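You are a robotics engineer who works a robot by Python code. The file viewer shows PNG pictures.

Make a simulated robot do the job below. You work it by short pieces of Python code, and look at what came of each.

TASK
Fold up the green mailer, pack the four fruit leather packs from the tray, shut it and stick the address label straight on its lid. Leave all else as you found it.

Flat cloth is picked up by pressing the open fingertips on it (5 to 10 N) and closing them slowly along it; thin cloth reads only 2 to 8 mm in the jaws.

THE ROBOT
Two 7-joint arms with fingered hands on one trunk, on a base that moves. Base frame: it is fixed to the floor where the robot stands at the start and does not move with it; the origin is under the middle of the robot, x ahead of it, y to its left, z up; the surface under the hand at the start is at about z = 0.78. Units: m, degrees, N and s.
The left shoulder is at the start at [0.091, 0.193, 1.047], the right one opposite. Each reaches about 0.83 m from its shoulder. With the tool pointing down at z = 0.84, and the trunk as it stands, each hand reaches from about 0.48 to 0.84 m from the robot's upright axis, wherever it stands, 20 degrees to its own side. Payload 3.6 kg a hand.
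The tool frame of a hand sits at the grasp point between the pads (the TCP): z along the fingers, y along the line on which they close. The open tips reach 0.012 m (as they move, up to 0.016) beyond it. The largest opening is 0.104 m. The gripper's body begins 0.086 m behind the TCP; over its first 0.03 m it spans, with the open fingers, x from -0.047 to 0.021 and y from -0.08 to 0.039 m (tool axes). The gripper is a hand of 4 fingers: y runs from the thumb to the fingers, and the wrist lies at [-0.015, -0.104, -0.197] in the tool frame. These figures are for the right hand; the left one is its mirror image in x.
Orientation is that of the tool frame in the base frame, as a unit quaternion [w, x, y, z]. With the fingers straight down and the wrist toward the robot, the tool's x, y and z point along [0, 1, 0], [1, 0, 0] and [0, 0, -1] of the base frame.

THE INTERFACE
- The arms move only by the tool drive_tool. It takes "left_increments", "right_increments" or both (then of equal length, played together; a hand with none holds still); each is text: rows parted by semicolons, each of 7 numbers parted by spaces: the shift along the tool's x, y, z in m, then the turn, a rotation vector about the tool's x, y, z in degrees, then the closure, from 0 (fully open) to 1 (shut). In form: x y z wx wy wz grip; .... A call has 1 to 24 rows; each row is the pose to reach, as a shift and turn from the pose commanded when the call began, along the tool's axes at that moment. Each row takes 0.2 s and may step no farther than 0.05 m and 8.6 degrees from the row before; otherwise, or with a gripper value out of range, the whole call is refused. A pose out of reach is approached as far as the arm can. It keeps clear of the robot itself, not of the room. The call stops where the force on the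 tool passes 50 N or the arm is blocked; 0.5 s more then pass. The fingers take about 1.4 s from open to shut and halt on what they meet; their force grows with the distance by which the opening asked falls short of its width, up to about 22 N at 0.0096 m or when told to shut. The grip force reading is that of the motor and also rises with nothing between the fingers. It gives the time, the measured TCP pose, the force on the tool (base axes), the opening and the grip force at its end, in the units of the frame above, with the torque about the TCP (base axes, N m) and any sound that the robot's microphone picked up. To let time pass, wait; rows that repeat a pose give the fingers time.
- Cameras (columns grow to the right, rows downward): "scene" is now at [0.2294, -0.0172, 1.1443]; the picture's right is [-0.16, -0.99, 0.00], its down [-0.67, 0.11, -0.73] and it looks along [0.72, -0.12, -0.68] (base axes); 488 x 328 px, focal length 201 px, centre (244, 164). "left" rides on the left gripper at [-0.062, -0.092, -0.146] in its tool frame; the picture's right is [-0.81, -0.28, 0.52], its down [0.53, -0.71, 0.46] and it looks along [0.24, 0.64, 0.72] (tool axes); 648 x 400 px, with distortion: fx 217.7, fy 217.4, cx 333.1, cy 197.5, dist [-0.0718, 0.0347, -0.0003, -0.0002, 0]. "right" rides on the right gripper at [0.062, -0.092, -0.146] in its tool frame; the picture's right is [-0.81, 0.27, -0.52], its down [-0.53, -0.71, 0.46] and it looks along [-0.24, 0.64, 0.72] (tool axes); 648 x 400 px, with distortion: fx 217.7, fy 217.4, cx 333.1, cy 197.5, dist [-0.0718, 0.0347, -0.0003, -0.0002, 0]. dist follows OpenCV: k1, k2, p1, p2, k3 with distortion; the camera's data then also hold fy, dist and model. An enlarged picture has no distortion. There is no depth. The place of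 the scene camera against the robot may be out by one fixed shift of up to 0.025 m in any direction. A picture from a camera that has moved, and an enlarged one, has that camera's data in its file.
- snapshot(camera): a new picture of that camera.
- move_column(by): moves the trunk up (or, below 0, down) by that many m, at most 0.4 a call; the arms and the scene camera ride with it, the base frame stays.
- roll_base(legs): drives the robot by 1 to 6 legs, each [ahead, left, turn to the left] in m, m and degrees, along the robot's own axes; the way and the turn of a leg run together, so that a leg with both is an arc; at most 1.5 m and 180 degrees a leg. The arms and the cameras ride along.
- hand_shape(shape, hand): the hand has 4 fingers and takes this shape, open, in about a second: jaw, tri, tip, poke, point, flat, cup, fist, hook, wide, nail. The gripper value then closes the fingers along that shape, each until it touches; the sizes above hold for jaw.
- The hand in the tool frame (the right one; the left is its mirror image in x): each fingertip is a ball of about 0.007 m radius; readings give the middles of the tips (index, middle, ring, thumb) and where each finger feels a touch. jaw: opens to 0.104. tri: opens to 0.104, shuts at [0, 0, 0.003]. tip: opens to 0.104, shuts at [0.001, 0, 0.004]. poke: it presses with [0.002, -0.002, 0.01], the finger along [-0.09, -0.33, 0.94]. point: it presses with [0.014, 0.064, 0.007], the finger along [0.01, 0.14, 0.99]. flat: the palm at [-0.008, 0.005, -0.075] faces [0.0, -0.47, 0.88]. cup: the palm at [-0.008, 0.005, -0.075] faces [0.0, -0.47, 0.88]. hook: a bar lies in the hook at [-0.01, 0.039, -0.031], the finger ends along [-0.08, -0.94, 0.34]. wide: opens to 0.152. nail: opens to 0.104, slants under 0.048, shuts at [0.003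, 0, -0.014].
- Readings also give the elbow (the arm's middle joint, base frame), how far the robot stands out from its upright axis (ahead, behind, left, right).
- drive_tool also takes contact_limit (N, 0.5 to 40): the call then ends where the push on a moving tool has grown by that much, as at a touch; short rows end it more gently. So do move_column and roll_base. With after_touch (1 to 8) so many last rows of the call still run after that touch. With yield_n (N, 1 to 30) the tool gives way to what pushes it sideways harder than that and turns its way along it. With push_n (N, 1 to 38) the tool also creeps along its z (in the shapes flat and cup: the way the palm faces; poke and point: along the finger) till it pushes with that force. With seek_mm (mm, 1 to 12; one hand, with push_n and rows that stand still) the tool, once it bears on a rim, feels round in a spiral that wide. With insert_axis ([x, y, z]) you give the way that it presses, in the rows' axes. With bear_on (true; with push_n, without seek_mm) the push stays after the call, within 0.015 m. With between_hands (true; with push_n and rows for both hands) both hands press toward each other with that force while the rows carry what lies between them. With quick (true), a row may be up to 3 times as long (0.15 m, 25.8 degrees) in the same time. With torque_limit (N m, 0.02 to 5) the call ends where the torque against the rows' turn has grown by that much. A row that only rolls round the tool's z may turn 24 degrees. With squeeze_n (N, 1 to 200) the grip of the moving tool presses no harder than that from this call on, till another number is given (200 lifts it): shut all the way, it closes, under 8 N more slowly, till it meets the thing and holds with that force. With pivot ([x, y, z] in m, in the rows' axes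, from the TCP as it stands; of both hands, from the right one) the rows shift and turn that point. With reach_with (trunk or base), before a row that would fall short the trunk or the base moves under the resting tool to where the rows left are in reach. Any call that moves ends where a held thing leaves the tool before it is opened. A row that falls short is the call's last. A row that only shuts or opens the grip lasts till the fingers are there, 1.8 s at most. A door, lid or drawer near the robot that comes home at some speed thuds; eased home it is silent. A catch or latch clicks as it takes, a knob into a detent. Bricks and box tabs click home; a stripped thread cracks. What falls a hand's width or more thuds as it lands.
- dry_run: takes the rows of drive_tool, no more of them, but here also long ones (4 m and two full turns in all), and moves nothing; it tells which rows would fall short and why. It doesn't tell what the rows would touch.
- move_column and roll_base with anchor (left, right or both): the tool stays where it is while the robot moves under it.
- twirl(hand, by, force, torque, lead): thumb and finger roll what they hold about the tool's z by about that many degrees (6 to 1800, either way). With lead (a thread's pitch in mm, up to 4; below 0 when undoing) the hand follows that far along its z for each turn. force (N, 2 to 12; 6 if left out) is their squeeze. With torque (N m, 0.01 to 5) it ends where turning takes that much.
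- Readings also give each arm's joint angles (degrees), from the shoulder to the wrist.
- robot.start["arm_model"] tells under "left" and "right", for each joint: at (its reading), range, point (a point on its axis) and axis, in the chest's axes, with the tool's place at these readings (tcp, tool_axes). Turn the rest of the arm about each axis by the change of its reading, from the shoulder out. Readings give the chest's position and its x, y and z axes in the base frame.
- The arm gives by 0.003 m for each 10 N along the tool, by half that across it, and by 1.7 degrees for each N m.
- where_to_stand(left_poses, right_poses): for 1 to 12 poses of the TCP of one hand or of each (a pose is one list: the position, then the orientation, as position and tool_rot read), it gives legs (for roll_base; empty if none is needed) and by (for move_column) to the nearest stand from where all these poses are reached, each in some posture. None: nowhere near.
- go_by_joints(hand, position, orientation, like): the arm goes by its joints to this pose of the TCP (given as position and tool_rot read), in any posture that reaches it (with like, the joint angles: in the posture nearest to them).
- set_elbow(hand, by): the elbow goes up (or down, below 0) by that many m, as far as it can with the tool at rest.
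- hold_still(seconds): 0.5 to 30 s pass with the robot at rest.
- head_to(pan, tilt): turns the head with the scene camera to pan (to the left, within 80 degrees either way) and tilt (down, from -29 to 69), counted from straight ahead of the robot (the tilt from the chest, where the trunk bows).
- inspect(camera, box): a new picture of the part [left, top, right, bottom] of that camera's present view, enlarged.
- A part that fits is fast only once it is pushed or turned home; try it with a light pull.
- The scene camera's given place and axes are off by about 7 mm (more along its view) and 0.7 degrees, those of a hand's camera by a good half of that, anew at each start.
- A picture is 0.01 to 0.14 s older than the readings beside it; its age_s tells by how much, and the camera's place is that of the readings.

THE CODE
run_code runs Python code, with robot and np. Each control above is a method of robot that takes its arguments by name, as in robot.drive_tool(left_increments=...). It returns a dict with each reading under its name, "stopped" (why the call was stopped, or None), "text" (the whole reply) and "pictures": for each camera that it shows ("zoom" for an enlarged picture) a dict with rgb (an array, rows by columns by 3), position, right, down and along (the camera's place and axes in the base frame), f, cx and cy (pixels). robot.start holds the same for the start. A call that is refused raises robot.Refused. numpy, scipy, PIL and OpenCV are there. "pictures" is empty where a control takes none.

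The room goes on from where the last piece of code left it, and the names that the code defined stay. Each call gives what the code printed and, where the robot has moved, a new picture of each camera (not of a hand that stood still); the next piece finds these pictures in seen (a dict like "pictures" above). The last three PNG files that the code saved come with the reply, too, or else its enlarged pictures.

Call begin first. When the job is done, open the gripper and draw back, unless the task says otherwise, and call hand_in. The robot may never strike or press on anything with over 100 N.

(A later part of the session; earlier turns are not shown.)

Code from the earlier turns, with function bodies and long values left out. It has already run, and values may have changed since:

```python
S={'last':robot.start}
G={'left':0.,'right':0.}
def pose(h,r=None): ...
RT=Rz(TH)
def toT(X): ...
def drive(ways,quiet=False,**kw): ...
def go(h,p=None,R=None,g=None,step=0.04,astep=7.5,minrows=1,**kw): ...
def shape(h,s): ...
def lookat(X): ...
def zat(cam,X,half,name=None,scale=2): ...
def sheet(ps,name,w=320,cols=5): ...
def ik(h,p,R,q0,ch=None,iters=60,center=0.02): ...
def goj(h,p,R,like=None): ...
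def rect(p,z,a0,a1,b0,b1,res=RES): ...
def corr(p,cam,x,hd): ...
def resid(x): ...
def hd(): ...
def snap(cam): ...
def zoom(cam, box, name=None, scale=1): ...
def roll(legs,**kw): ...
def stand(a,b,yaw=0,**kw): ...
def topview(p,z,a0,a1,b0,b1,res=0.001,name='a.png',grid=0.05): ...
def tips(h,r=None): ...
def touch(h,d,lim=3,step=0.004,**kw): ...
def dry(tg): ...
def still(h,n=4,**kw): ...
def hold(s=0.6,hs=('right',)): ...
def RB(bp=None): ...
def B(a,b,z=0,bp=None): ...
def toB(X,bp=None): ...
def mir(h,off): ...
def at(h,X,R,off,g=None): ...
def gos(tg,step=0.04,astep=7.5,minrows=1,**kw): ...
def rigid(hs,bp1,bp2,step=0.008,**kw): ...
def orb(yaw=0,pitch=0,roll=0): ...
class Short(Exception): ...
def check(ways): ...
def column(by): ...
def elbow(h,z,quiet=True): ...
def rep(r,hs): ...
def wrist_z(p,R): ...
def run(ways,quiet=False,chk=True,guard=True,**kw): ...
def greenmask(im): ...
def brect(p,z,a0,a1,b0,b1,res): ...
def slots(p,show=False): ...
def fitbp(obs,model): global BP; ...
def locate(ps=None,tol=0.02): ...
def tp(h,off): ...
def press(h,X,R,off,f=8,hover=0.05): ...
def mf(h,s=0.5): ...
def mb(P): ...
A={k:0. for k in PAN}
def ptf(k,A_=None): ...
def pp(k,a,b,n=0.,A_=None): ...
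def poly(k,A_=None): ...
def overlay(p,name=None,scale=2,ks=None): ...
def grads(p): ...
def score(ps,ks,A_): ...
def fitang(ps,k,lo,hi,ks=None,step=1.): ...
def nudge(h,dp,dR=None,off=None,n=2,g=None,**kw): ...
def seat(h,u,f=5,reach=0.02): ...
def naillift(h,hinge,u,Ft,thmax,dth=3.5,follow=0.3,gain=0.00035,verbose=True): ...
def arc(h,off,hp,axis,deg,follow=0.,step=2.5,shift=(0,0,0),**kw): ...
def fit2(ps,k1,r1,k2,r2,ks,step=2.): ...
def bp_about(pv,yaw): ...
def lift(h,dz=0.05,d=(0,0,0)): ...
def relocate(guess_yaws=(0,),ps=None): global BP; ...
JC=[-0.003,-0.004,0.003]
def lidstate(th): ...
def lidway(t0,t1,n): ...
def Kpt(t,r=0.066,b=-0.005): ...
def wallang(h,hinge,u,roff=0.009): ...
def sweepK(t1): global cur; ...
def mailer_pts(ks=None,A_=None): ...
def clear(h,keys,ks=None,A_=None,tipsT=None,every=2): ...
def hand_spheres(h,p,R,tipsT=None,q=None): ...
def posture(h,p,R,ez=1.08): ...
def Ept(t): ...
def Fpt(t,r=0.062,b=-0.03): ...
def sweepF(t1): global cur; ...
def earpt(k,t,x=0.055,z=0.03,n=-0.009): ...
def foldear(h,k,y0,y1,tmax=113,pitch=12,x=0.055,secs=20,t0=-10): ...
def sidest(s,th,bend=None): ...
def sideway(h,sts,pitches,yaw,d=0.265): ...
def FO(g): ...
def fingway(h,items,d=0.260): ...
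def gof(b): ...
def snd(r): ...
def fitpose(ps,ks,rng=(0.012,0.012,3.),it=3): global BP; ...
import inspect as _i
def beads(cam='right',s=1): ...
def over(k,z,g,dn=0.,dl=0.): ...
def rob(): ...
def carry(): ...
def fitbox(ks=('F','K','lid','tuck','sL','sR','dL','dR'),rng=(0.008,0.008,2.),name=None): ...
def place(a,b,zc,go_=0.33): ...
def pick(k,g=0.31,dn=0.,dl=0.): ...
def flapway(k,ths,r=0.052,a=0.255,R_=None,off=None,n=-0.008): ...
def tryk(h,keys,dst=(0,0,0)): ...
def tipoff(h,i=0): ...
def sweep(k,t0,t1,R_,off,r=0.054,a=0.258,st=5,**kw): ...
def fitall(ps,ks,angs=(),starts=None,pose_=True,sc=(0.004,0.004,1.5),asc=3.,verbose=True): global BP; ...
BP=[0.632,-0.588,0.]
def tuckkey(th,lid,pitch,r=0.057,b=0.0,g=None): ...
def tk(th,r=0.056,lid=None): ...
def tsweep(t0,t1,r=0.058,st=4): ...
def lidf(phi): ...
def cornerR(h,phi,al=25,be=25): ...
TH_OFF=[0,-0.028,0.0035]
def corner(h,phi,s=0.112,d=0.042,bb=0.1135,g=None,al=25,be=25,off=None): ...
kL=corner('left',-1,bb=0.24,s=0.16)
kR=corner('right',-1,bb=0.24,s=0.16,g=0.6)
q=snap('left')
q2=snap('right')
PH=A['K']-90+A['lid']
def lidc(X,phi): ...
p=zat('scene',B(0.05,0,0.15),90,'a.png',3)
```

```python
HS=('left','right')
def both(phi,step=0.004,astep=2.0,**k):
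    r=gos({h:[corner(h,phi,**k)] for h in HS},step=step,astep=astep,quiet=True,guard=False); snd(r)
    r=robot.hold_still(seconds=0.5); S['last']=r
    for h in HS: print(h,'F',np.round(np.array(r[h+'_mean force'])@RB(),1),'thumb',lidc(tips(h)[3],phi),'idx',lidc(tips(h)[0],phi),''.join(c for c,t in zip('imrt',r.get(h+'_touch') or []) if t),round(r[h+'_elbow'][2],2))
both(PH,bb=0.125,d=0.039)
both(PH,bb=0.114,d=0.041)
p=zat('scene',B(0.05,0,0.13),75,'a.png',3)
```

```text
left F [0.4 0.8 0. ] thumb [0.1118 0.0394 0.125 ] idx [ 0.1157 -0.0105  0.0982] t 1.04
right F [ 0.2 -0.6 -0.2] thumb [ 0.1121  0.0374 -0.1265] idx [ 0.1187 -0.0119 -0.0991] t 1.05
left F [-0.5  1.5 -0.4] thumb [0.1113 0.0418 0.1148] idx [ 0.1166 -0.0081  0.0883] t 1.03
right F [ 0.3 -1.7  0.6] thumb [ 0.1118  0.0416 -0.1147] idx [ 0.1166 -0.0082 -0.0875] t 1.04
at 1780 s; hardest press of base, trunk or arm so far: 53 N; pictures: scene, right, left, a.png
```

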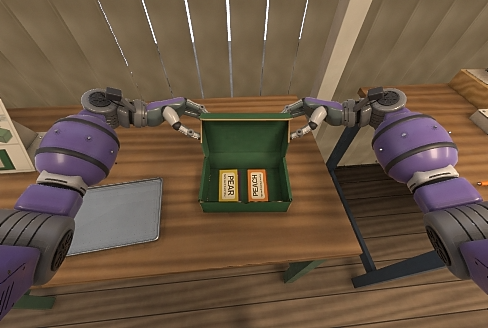

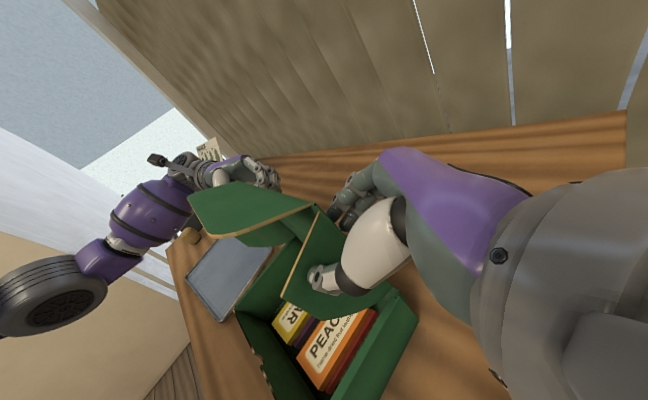

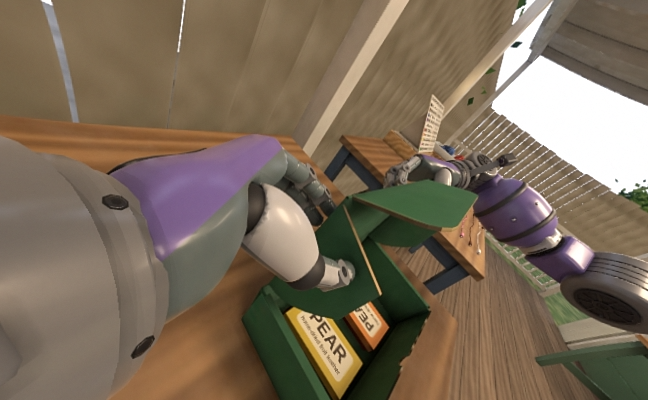

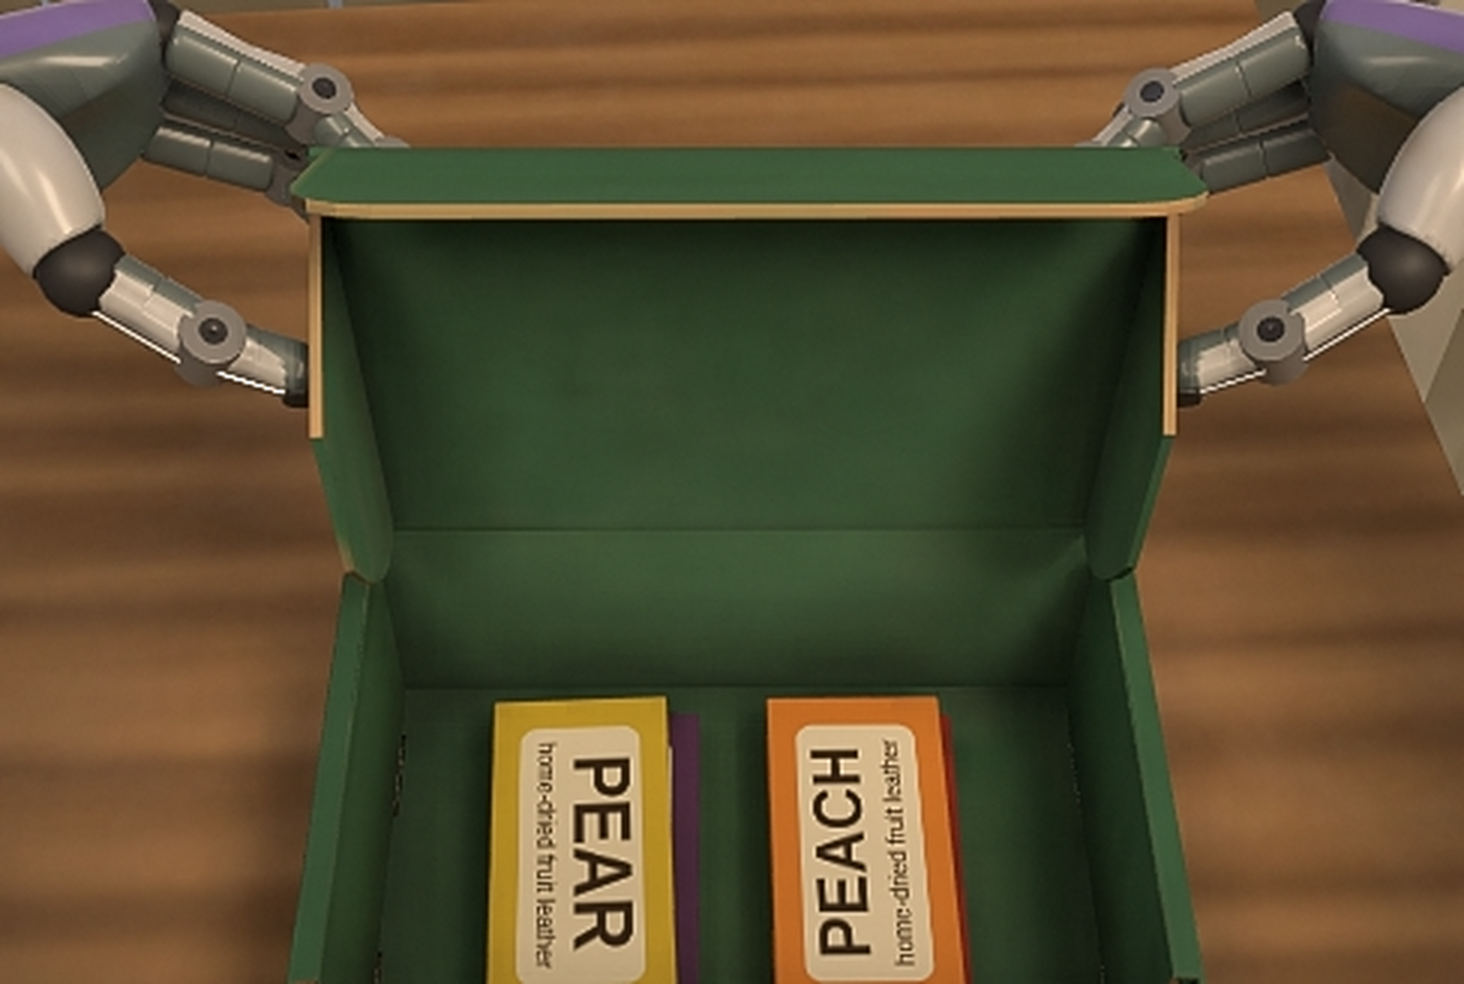

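```python
def swing(ph0,ph1,s0,s1,st=2.5,hs=HS,**k):
    n=int(np.ceil(abs(ph1-ph0)/st)); w={}
    for h in hs:
        w[h]=[(*corner(h,ph,s=s,**k)[:2],G[h]) for ph,s in zip(np.linspace(ph0,ph1,n+1)[1:],np.linspace(s0,s1,n+1)[1:])]
    r=drive(w,quiet=True); snd(r)
    r=robot.hold_still(seconds=0.5); S['last']=r
    for h in hs: print(ph1,h,'F',np.round(np.array(r[h+'_mean force'])@RB(),1),'thumb',lidc(tips(h)[3],ph1),''.join(c for c,t in zip('imrt',r.get(h+'_touch') or []) if t),round(r[h+'_elbow'][2],2))
swing(PH,18,0.112,0.104,bb=0.114,d=0.042)
p=zat('scene',B(0.03,0,0.1),85,None,2)
A.update(lid=18,dL=96,dR=96); bp_=list(BP)
fitall([p],['F','sL','sR'],starts=[(0,0,0),(-0.01,0,0),(-0.02,0,0)])
overlay(p,'a.png',3,ks=['F','sL','sR','lid','tuck'])
```

```text
18 left F [0.1 1.4 0. ] thumb [0.1068 0.0367 0.114 ] it 1.0
18 right F [ 0.7 -1.9  1.3] thumb [ 0.1049  0.0432 -0.1136] it 1.01
BP [ 0.6733 -0.5816 -4.6748] {} 12.788
at 1783 s; hardest press of base, trunk or arm so far: 53 N; pictures: scene, right, left, a.png
```

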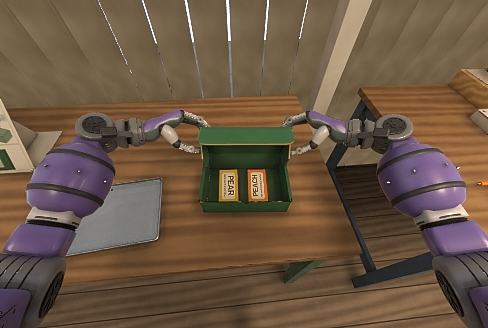

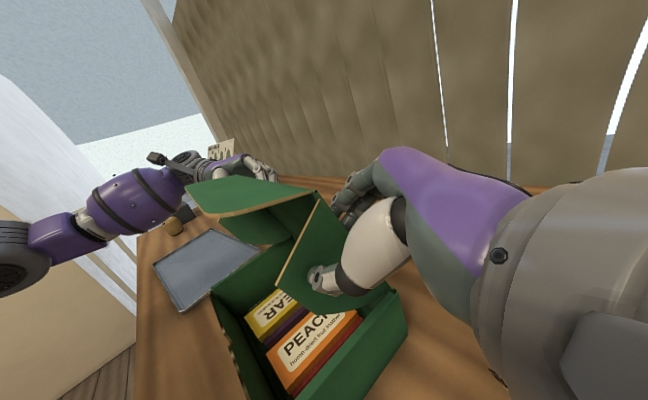

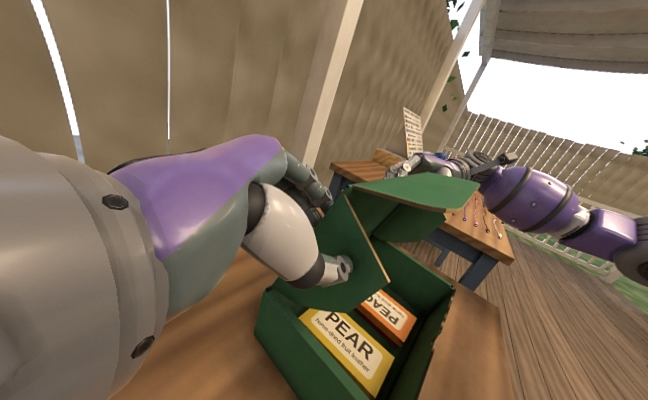

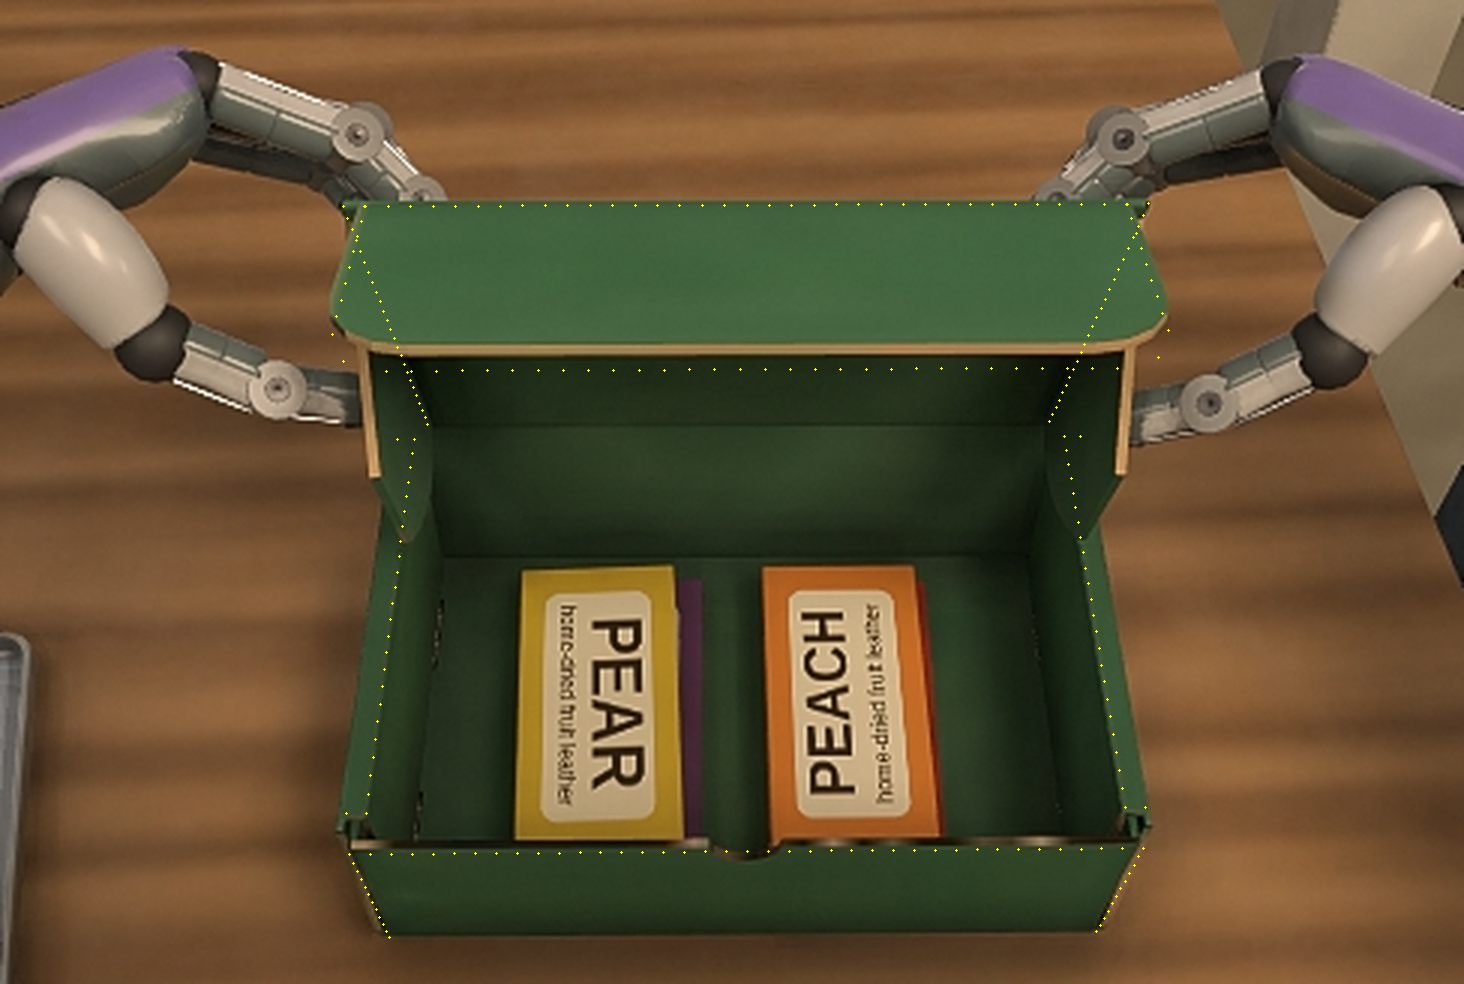

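```python
swing(18,35,0.104,0.104,bb=0.1135,d=0.042)
p1=zat('scene',B(0.0,0,0.1),85,None,2); ql=snap('left')
print(toT(S['last']['left_elbow']))
fl=np.array(S['last']['left_mean force']); fr=np.array(S['last']['right_mean force'])
if np.linalg.norm(fl+fr)<6:
    swing(35,52,0.104,0.108,bb=0.1135,d=0.042)
p=zat('scene',B(0.0,0,0.1),85,None,2)
fitall([p],['F','sL','sR'],starts=[(0,0,0),(-0.01,0,0),(-0.02,0,0)])
A['lid']=52
overlay(p,'a.png',3,ks=['F','sL','sR','lid','tuck'])
```

```text
35 left F [1.2 2.7 1.9] thumb [0.104  0.041  0.1145] it 0.98
35 right F [-0.3 -1.6  0.1] thumb [ 0.104   0.0417 -0.1159] t 0.98
[ 0.3646 -0.2389  0.9766]
52 left F [0.8 1.3 0.3] thumb [0.1079 0.0425 0.1126] it 0.96
52 right F [ 0.9 -1.5  1.3] thumb [ 0.1064  0.042  -0.1136] it 0.96
BP [ 0.6717 -0.5808 -3.0378] {} 10.055
at 1787 s; hardest press of base, trunk or arm so far: 53 N; pictures: scene, right, left, a.png
```

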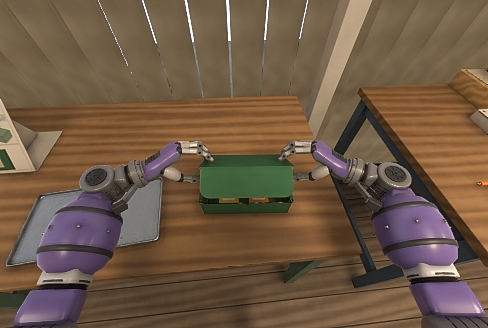

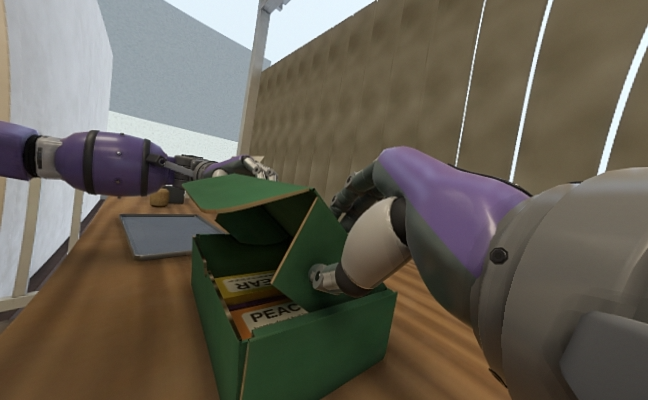

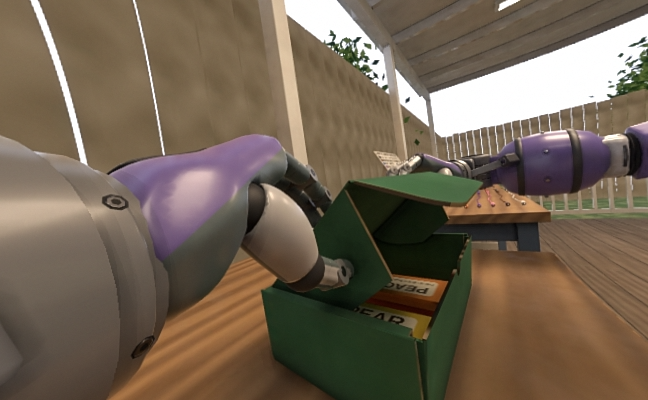

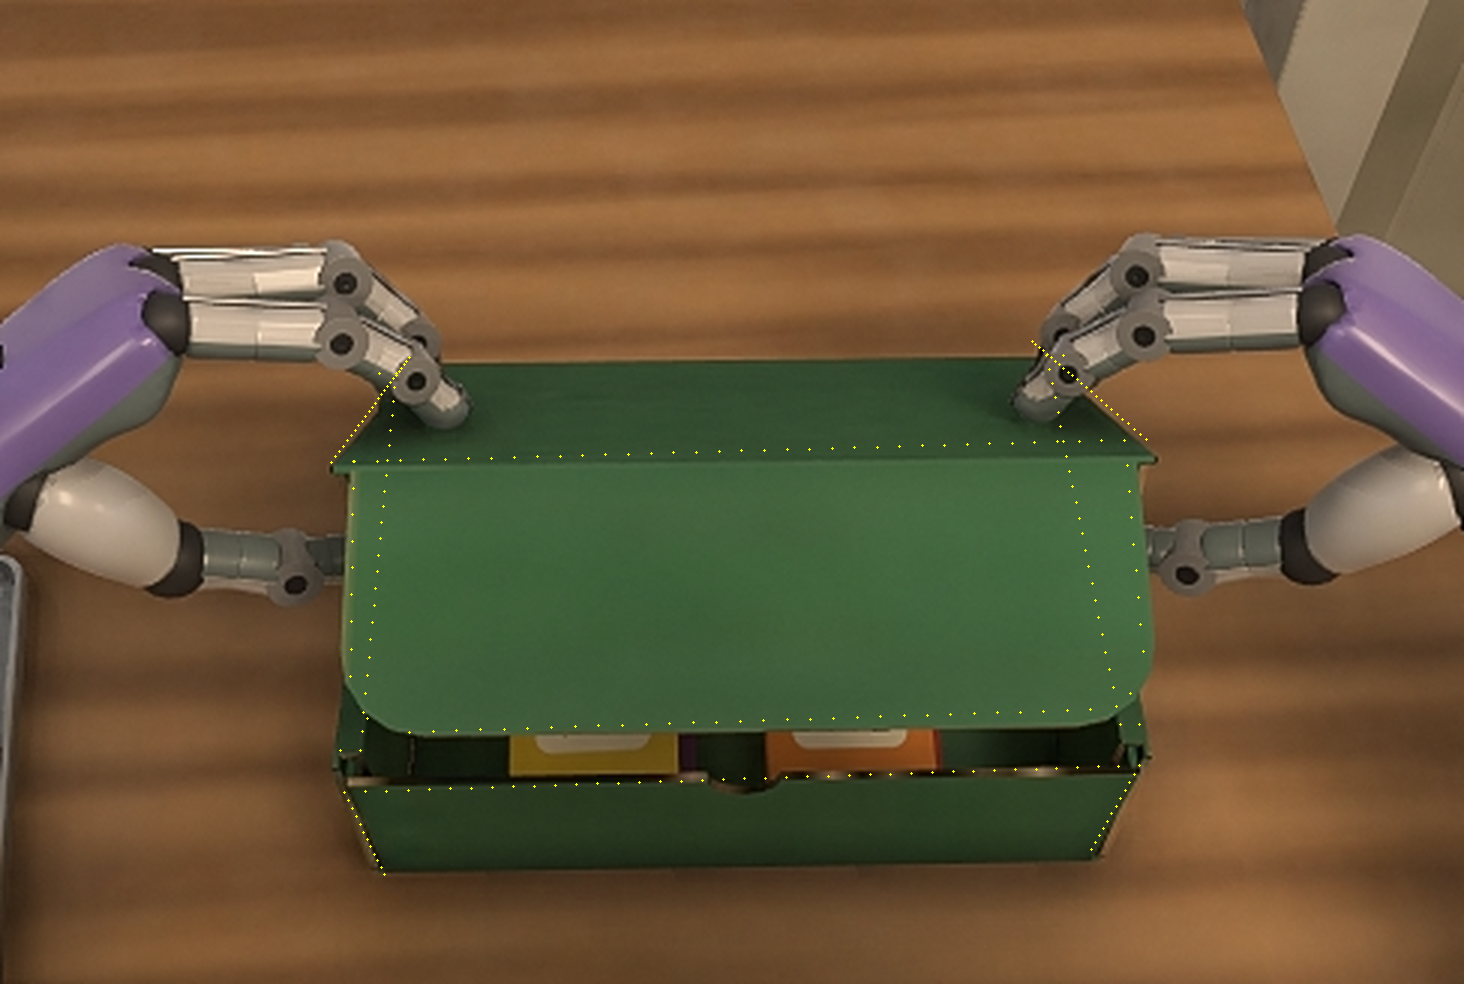

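```python
BP[2]=-4.3
fitall([p,snap('left'),snap('right')],['F','sL','sR','lid','tuck'],angs=('lid','tuck'),starts=[(0,0,0),(0,0,-0.5)])
IDX=[0.006,0.0275,0.004]
def lidkey(h,phi,s=0.122,d=-0.008,bb=0.085,al=65,be=20,g=None):
    return corner(h,phi,s=s,d=d,bb=bb,al=al,be=be,off=IDX,g=g)
PH=A['K']-90+A['lid']
print(PH,[lidc(t,PH).tolist() for t in tips('left')])
c0=lidc(tips('left')[0],PH)
# right hand straight out, left hand turns its thumb away about the index tip
pr,Rr=pose('right'); H,u,w=lidf(PH)
kl=lidkey('left',PH,s=0.12,d=c0[1],bb=0.088,al=45,be=22)
gos({'left':[kl],'right':[(pr+RB()@(np.array([0,-0.03,0])-0.008*w),Rr,None)]},step=0.01,astep=4,guard=False)
gos({'left':[lidkey('left',PH,s=0.122,d=c0[1],bb=0.085,al=62,be=20)],'right':[(pr+RB()@np.array([0,-0.07,0.06]),Rr,None)]},step=0.02,astep=4,guard=False)
print([lidc(t,PH).tolist() for t in tips('left')],mf('left'))
p=zat('scene',B(0.0,0,0.1),85,'a.png',2)
```

```text
BP [ 0.6706 -0.5818 -4.0055] {'lid': 52.3, 'tuck': 64.0} 70.988
51.0 [[0.1109, -0.0058, 0.0861], [0.0952, -0.0084, 0.0929], [0.0822, -0.0082, 0.1049], [0.104, 0.042, 0.1133]]
[1789.2] L T=[ 0.6646 -0.4684  0.9252] F=[1.8 0.6 1.1] gap=0.0432 J=[36, 26, -8, 86, 100, -77, -54] ez=0.99 touch=i
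[1789.2] R T=[ 0.6548 -0.7153  0.9209] F=[-0.5 -0.2 -0.3] gap=0.0413 J=[27, 24, 2, 82, 112, -70, -64] ez=0.97
[1790.6] L T=[ 0.6676 -0.4708  0.9314] F=[0.9 0.4 2. ] gap=0.0428 J=[48, 28, -18, 82, 94, -87, -50] ez=1.02 touch=i
[1790.6] R T=[ 0.645  -0.7546  0.9725] F=[-0.4  0.8 -0.5] gap=0.0413 J=[26, 30, 5, 88, 115, -71, -57] ez=0.99
[[0.1217, -0.0064, 0.0843], [0.1054, -0.0118, 0.086], [0.0925, -0.0209, 0.0889], [0.1166, 0.0175, 0.1362]] [0.8747 0.1922 1.75  ]
at 1791 s; hardest press of base, trunk or arm so far: 53 N; pictures: scene, right, left, a.png
```

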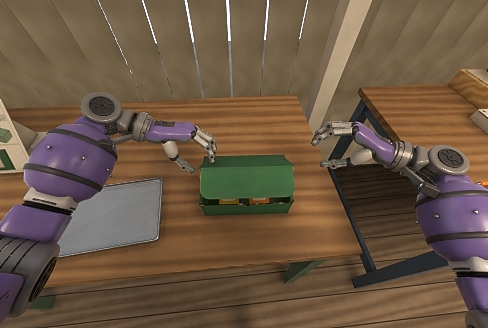

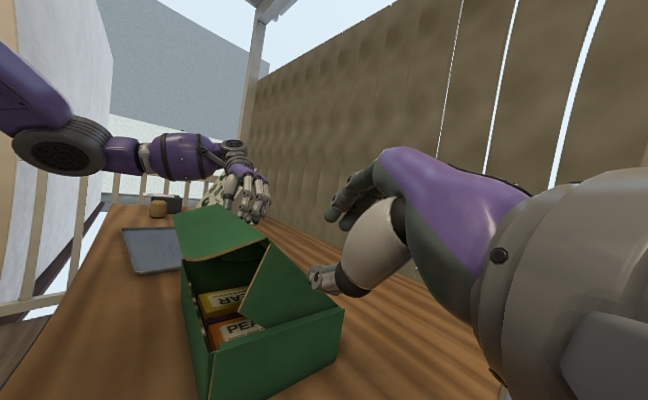

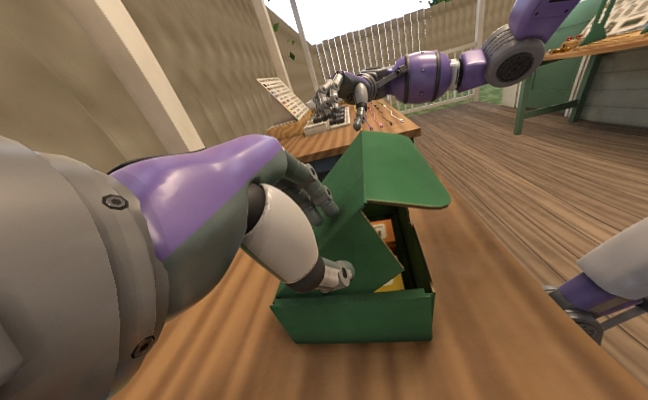

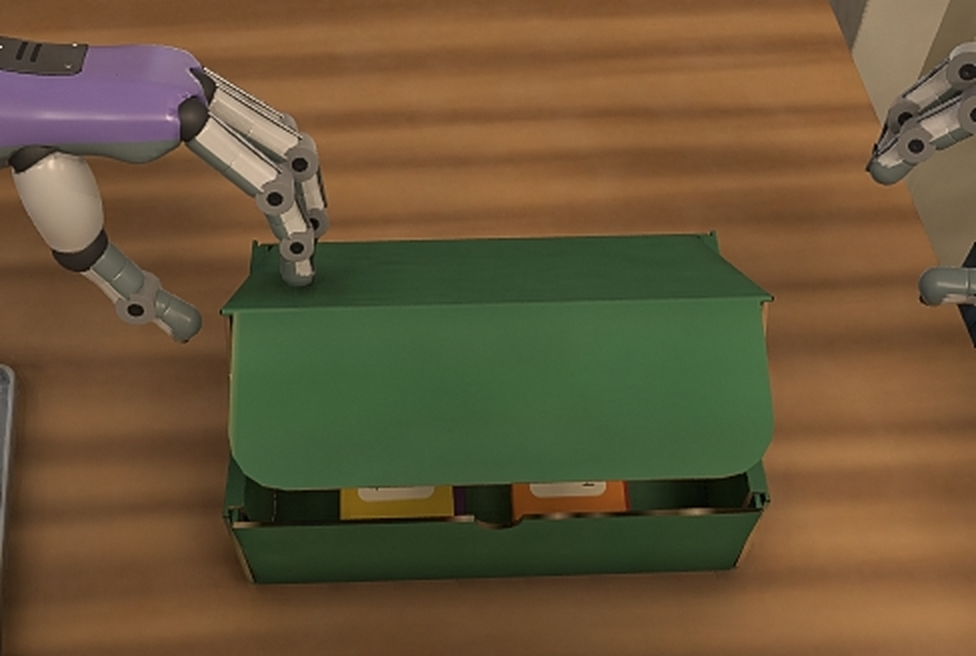

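```python
shape('right','poke'); offR=tipoff('right')
A.update(dL=87,dR=87)
p=zat('scene',B(0.0,0,0.1),85,None,2)
fitall([p,snap('left'),snap('right')],['F','sL','sR','lid','tuck'],angs=('lid','tuck'))
def tk2(lid,th,r,R_,b=0.0): return at('right',B(*pp('tuck',0.308+r,b,-0.0085,{**A,'tuck':th,'lid':lid})),R_,offR)
L0=A['lid']
def hclear(h,k,A_,ks):
    M,nm=mailer_pts(ks,A_); q,e,m,el=ik(h,k[0],k[1],S['last'][h+'_joint angles'],iters=60,center=0.005); best=(9,)
    for c,r,n in hand_spheres(h,k[0],k[1],None,q):
        if np.linalg.norm(c-(k[0]+k[1]@mir(h,offR)))<0.005: continue
        d=np.linalg.norm(M-c,axis=1); j=d.argmin()
        if d[j]-r<best[0]: best=(round(float(d[j]-r),3),n,nm[j])
    return best,round(m) if e<0.004 else -1,round(float(el[2]),2),round(float(wrist_z(k[0],k[1])),2)
for yw,pt,rl in ((30,45,0),(45,45,0),(45,55,0),(60,45,20),(60,45,-20),(80,35,30),(80,35,-30),(20,50,0)):
    R_=orb(yw,pt,rl); fd=RB().T@R_@np.array([-0.09,-0.33,0.94])
    print(yw,pt,rl,np.round(fd,2),[hclear('right',tk2(l,t,r,R_),{**A,'lid':l,'tuck':t},['lid','tuck','F','sR']) for l,t,r in ((L0,64,0.045),(L0,97,0.045),(74,96,0.024))])
```

```text
right poke [[0.0019, 0.0049, 0.0041], [-0.0089, -0.0043, -0.0457], [-0.0248, -0.0066, -0.0522], [0.0107, 0.0019, -0.0395]] 0.0
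BP [ 0.6697 -0.5816 -3.5957] {'lid': 52.7, 'tuck': 65.9} 69.118
30 45 0 [ 0.42  0.14 -0.9 ] [((0.039, 'thbase', 'tuck'), 12, 0.96, 1.0), ((0.034, 'fing', 'tuck'), 18, 0.96, 0.98), ((0.025, 'fing', 'lid'), 24, 0.96, 0.94)]
45 45 0 [ 0.37  0.24 -0.9 ] [((0.032, 'thbase', 'tuck'), 16, 0.96, 1.0), ((0.03, 'tip', 'tuck'), 22, 0.95, 0.98), ((0.022, 'tip', 'tuck'), 28, 0.95, 0.94)]
45 55 0 [ 0.47  0.35 -0.81] [((0.024, 'thbase', 'tuck'), 23, 0.96, 0.96), ((0.028, 'tip', 'tuck'), 29, 0.95, 0.93), ((0.024, 'tip', 'lid'), 28, 0.95, 0.9)]
60 45 20 [ 0.    0.48 -0.88] [((0.014, 'tip', 'tuck'), 38, 0.96, 0.99), ((-0.003, 'tip', 'tuck'), 43, 0.96, 0.97), ((-0.002, 'tip', 'lid'), 41, 0.95, 0.93)]
60 45 -20 [ 0.54  0.12 -0.84] [((0.031, 'thbase', 'tuck'), 16, 0.96, 0.99), ((0.037, 'tip', 'tuck'), 22, 0.95, 0.97), ((0.029, 'tip', 'lid'), 28, 0.96, 0.93)]
80 35 30 [-0.35  0.29 -0.89] [((0.003, 'tip', 'lid'), 31, 1.0, 1.02), ((-0.012, 'thbase', 'tuck'), 30, 1.01, 1.0), ((-0.009, 'thbase', 'lid'), 29, 1.0, 0.96)]
80 35 -30 [ 0.57  0.07 -0.82] [((0.032, 'thbase', 'tuck'), 17, 0.96, 1.02), ((0.035, 'tip', 'tuck'), 22, 0.96, 1.0), ((0.026, 'tip', 'tuck'), 28, 0.95, 0.96)]
20 50 0 [ 0.51  0.09 -0.86] [((0.039, 'tip', 'tuck'), 15, 0.98, 0.98), ((0.037, 'fing', 'tuck'), 20, 0.97, 0.96), ((0.027, 'fing', 'lid'), 26, 0.97, 0.92)]
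at 1793 s; hardest press of base, trunk or arm so far: 53 N; pictures: scene, right, 2397_zoom.png
```

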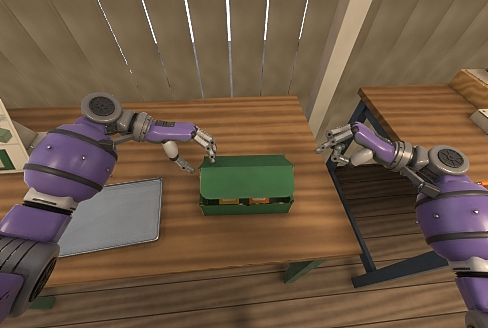

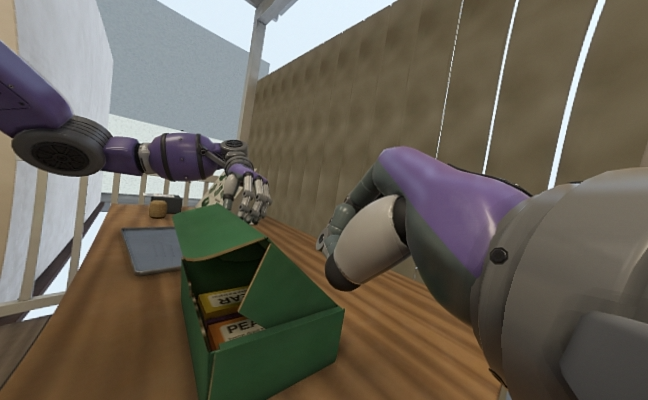

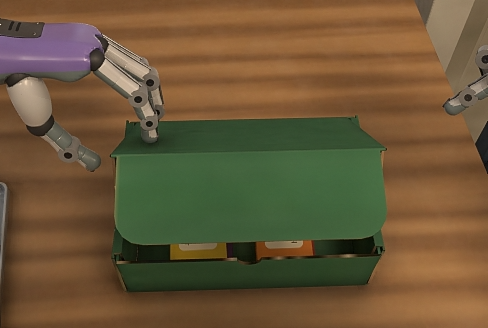

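```python
PH=A['K']-90+A['lid']; c0=lidc(tips('left')[0],PH); print(c0)
gos({'left':[lidkey('left',PH,s=0.068,d=c0[1]+0.0005,bb=0.075,al=66,be=18)]},step=0.008,guard=False); print(mf('left'),lidc(tips('left')[0],PH))
RT2=orb(68,38,-22)
p=zat('scene',B(0.0,0,0.1),85,None,2)
fitall([p,snap('left'),snap('right')],['F','sL','sR','lid','tuck'],angs=('lid','tuck'))
L0=A['lid']
k1=tk2(L0,45,0.058,RT2,b=0.01); k2=tk2(L0,60,0.058,RT2,b=0.01)
keys=[(k1[0]+RB()@np.array([-0.02,-0.13,0.03]),RT2,None),k1,k2]
clear('right',keys,ks=['lid','tuck','F','sR','dR'])
gos({'right':keys},guard=False); print(toT(S['last']['right_elbow']))
q=zat('left',B(-0.03,0,0.12),130,None,2); overlay(q,'a.png',2,ks=['F','lid','tuck','sL'])
```

```text
[ 0.1198 -0.0073  0.0828]
[1794.6] L T=[ 0.7071 -0.482   0.8992] F=[0.4 0.8 1.2] gap=0.0431 J=[59, 21, -23, 60, 90, -89, -60] ez=1.04 touch=i
[ 0.6479 -0.5855  1.98  ] [ 0.0685 -0.0062  0.0735]
BP [ 0.6686 -0.5822 -2.7248] {'lid': 51.6, 'tuck': 65.1} 67.677
right clearance (0.006, 'tip', 'tuck', '10/11') joint margin 7
[1797.8] R T=[ 0.5733 -0.5726  0.9427] F=[-1.  -0.6  1.1] gap=0.0 J=[1, 13, -12, 131, 56, -45, -62] ez=0.95 touch=i
[ 0.1599 -0.7948  0.9517]
at 1798 s; hardest press of base, trunk or arm so far: 53 N; pictures: scene, right, left, a.png
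```

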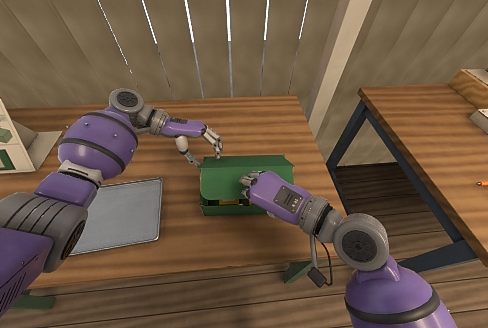

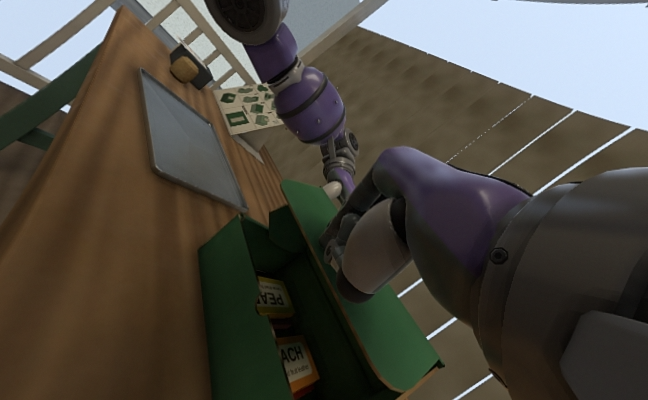

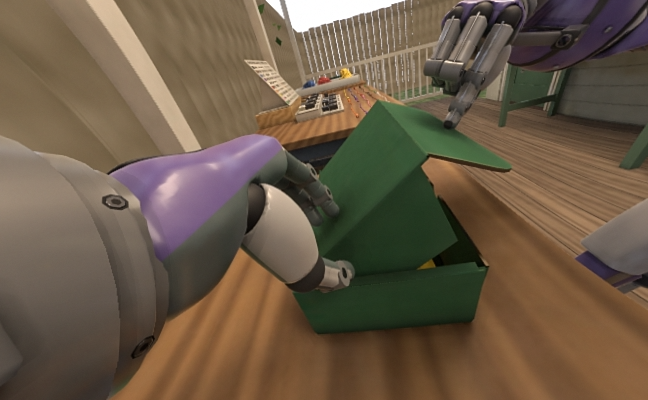

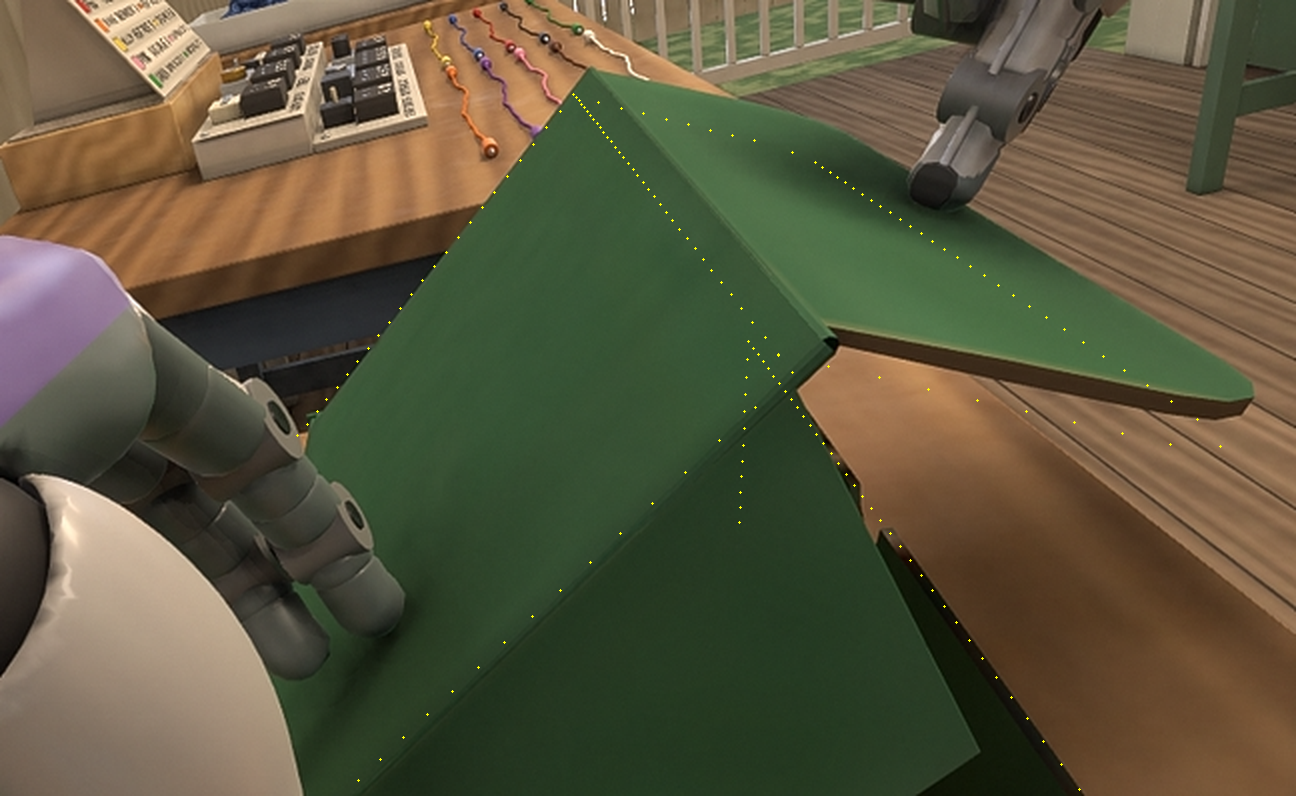

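```python
def views():
    return [zat('scene',B(0.0,0,0.1),85,None,2),snap('left'),snap('right')]
ps=views()
print(dict(K=A['K'],lid=A['lid'],tuck=A['tuck'],F=A['F']),BP)
best=[]
for K0,l0,t0 in ((88.7,51.6,65),(91,47,64),(93,45,64),(90,49,66)):
    A.update(K=K0,lid=l0,tuck=t0); bp_=list(BP)
    fitall(ps,['F','sL','sR','oL','lid','tuck','dL'],angs=('K','lid','tuck','F'))
    best.append((score(ps,['F','sL','sR','oL','lid','tuck','dL'],A),dict(A),list(BP))); BP=bp_
s_,A_,BP=max(best,key=lambda x:x[0]); A.update(A_)
overlay(ps[1],'a.png',2,ks=['F','lid','tuck','sL','oL','dL']); overlay(ps[2],'b.png',2,ks=['F','lid','tuck','sL','sR']); overlay(ps[0],'c.png',2,ks=['F','lid','tuck','sL','sR'])
```

```text
{'K': 88.7, 'lid': 51.6, 'tuck': 65.1, 'F': 85.0} [0.6685951305570756, -0.5821733530469024, -2.7247653578007314]
BP [ 0.6672 -0.5815 -2.6515] {'K': 89.8, 'lid': 50.5, 'tuck': 60.6, 'F': 86.4} 84.161
BP [ 0.6676 -0.5815 -2.8118] {'K': 93.3, 'lid': 45.7, 'tuck': 64.0, 'F': 87.1} 88.418
BP [ 0.6672 -0.5816 -2.6471] {'K': 93.1, 'lid': 45.8, 'tuck': 64.9, 'F': 87.8} 87.786
BP [ 0.6657 -0.5817 -3.0218] {'K': 92.4, 'lid': 46.3, 'tuck': 64.8, 'F': 86.7} 89.118
at 1798 s; hardest press of base, trunk or arm so far: 53 N; pictures: a.png, b.png, c.png
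```

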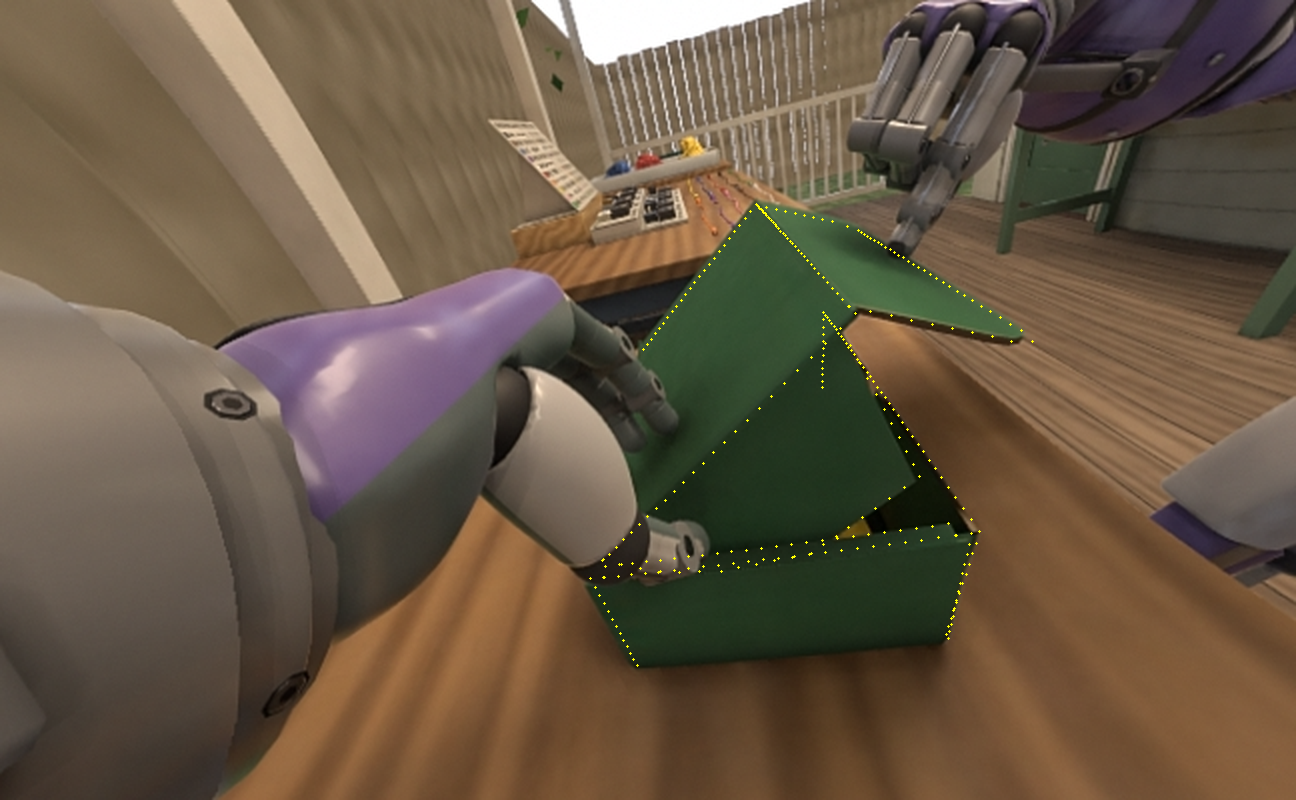

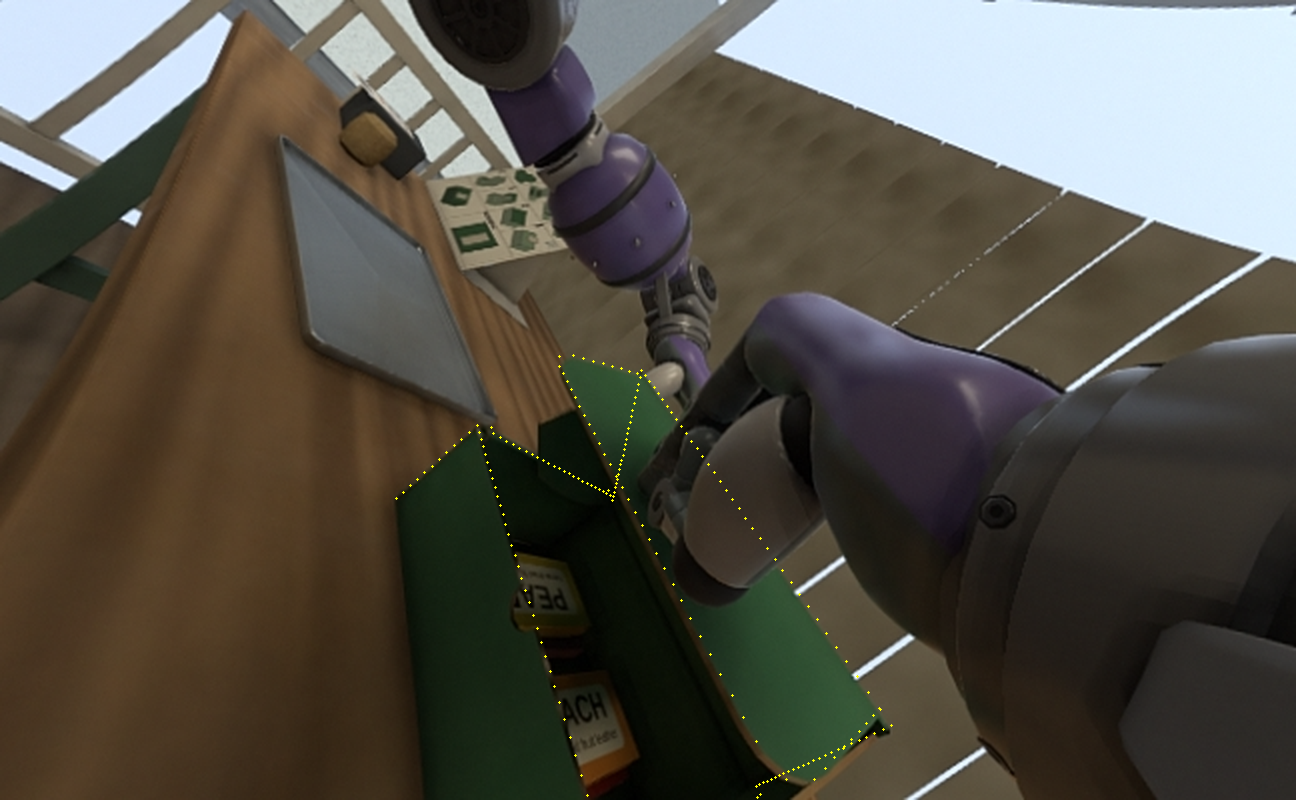

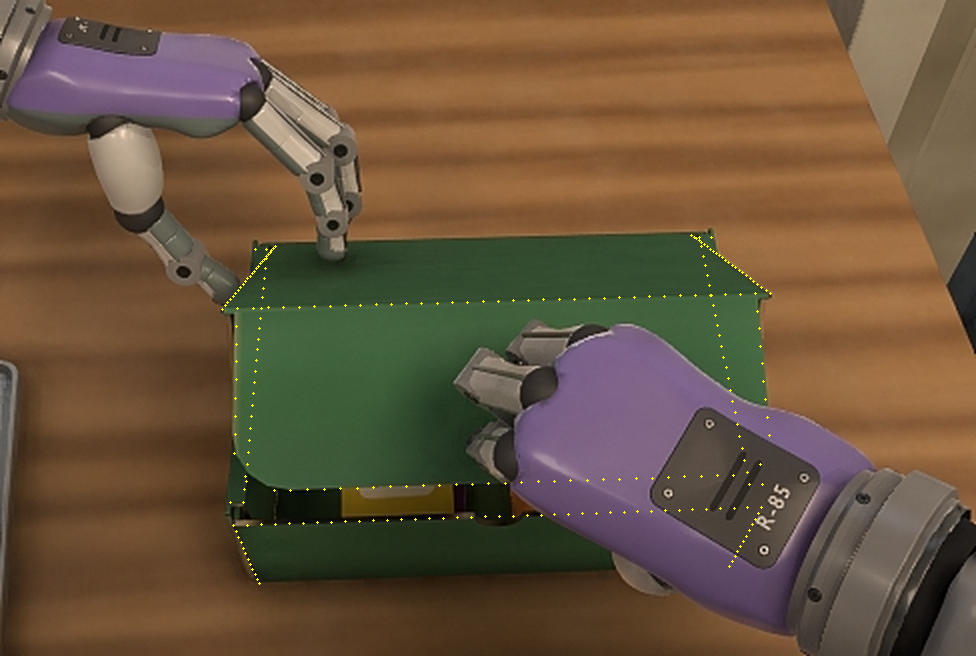

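```python
def rtuck(keys,r=0.058,b=0.01,left=None):
    way=[(*tk2(l,t,rr,RT2,b)[:2],G['right']) for l,t,rr in keys]; w={'right':way}
    if left is not None: w['left']=[(k[0],k[1],G['left']) for k in left]
    r_=drive(w,quiet=True); snd(r_)
    r_=robot.hold_still(seconds=0.5); S['last']=r_
    print(keys[-1],'tip',np.round(toB(tips('right')[0]),4),'FR',np.round(np.array(r_['right_mean force'])@RB(),1),'FL',np.round(np.array(r_['left_mean force'])@RB(),1),[''.join(c for c,t in zip('imrt',r_.get(h+'_touch') or []) if t) for h in HS])
KS=['F','sL','sR','oL','lid','tuck','dL']
def refit(name=True,starts=None):
    ps=views()
    fitall(ps,KS,angs=('K','lid','tuck'),starts=starts)
    fitall(ps,KS,angs=('K','lid','tuck'))
    if name: overlay(ps[1],'a.png',2,ks=['F','lid','tuck','sL','oL','dL']); overlay(ps[2],'b.png',2,ks=['F','lid','tuck','sL','sR'])
    print('tuck tip',np.round(pp('tuck',0.381,0,-0.0015),4),'F top',np.round(pp('F',-0.157,0,0.0015),4))
    return ps
L0=A['lid']
rtuck([(L0,t,0.058) for t in np.linspace(68,84,5)])
rtuck([(L0,t,0.058) for t in np.linspace(87,100,5)])
A['tuck']=96
ps=refit()
```

```text
(46.3, np.float64(84.0), 0.058) tip [-0.0881  0.0044  0.1458] FR [-1.4 -0.6  1.5] FL [0.4 0.1 0. ] ['', 'i']
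(46.3, np.float64(100.0), 0.058) tip [-0.0763  0.0079  0.1293] FR [-2.5 -0.2  1.7] FL [0.7 0.1 0.5] ['i', 'i']
BP [ 0.6727 -0.5826 -2.6688] {'K': 92.6, 'lid': 48.7, 'tuck': 92.6} 89.686
BP [ 0.6728 -0.5826 -2.606 ] {'K': 92.6, 'lid': 48.7, 'tuck': 92.6} 89.791
tuck tip [-0.0861  0.      0.1149] F top [-0.0825  0.      0.0787]
at 1802 s; hardest press of base, trunk or arm so far: 53 N; pictures: scene, right, a.png, b.png
```

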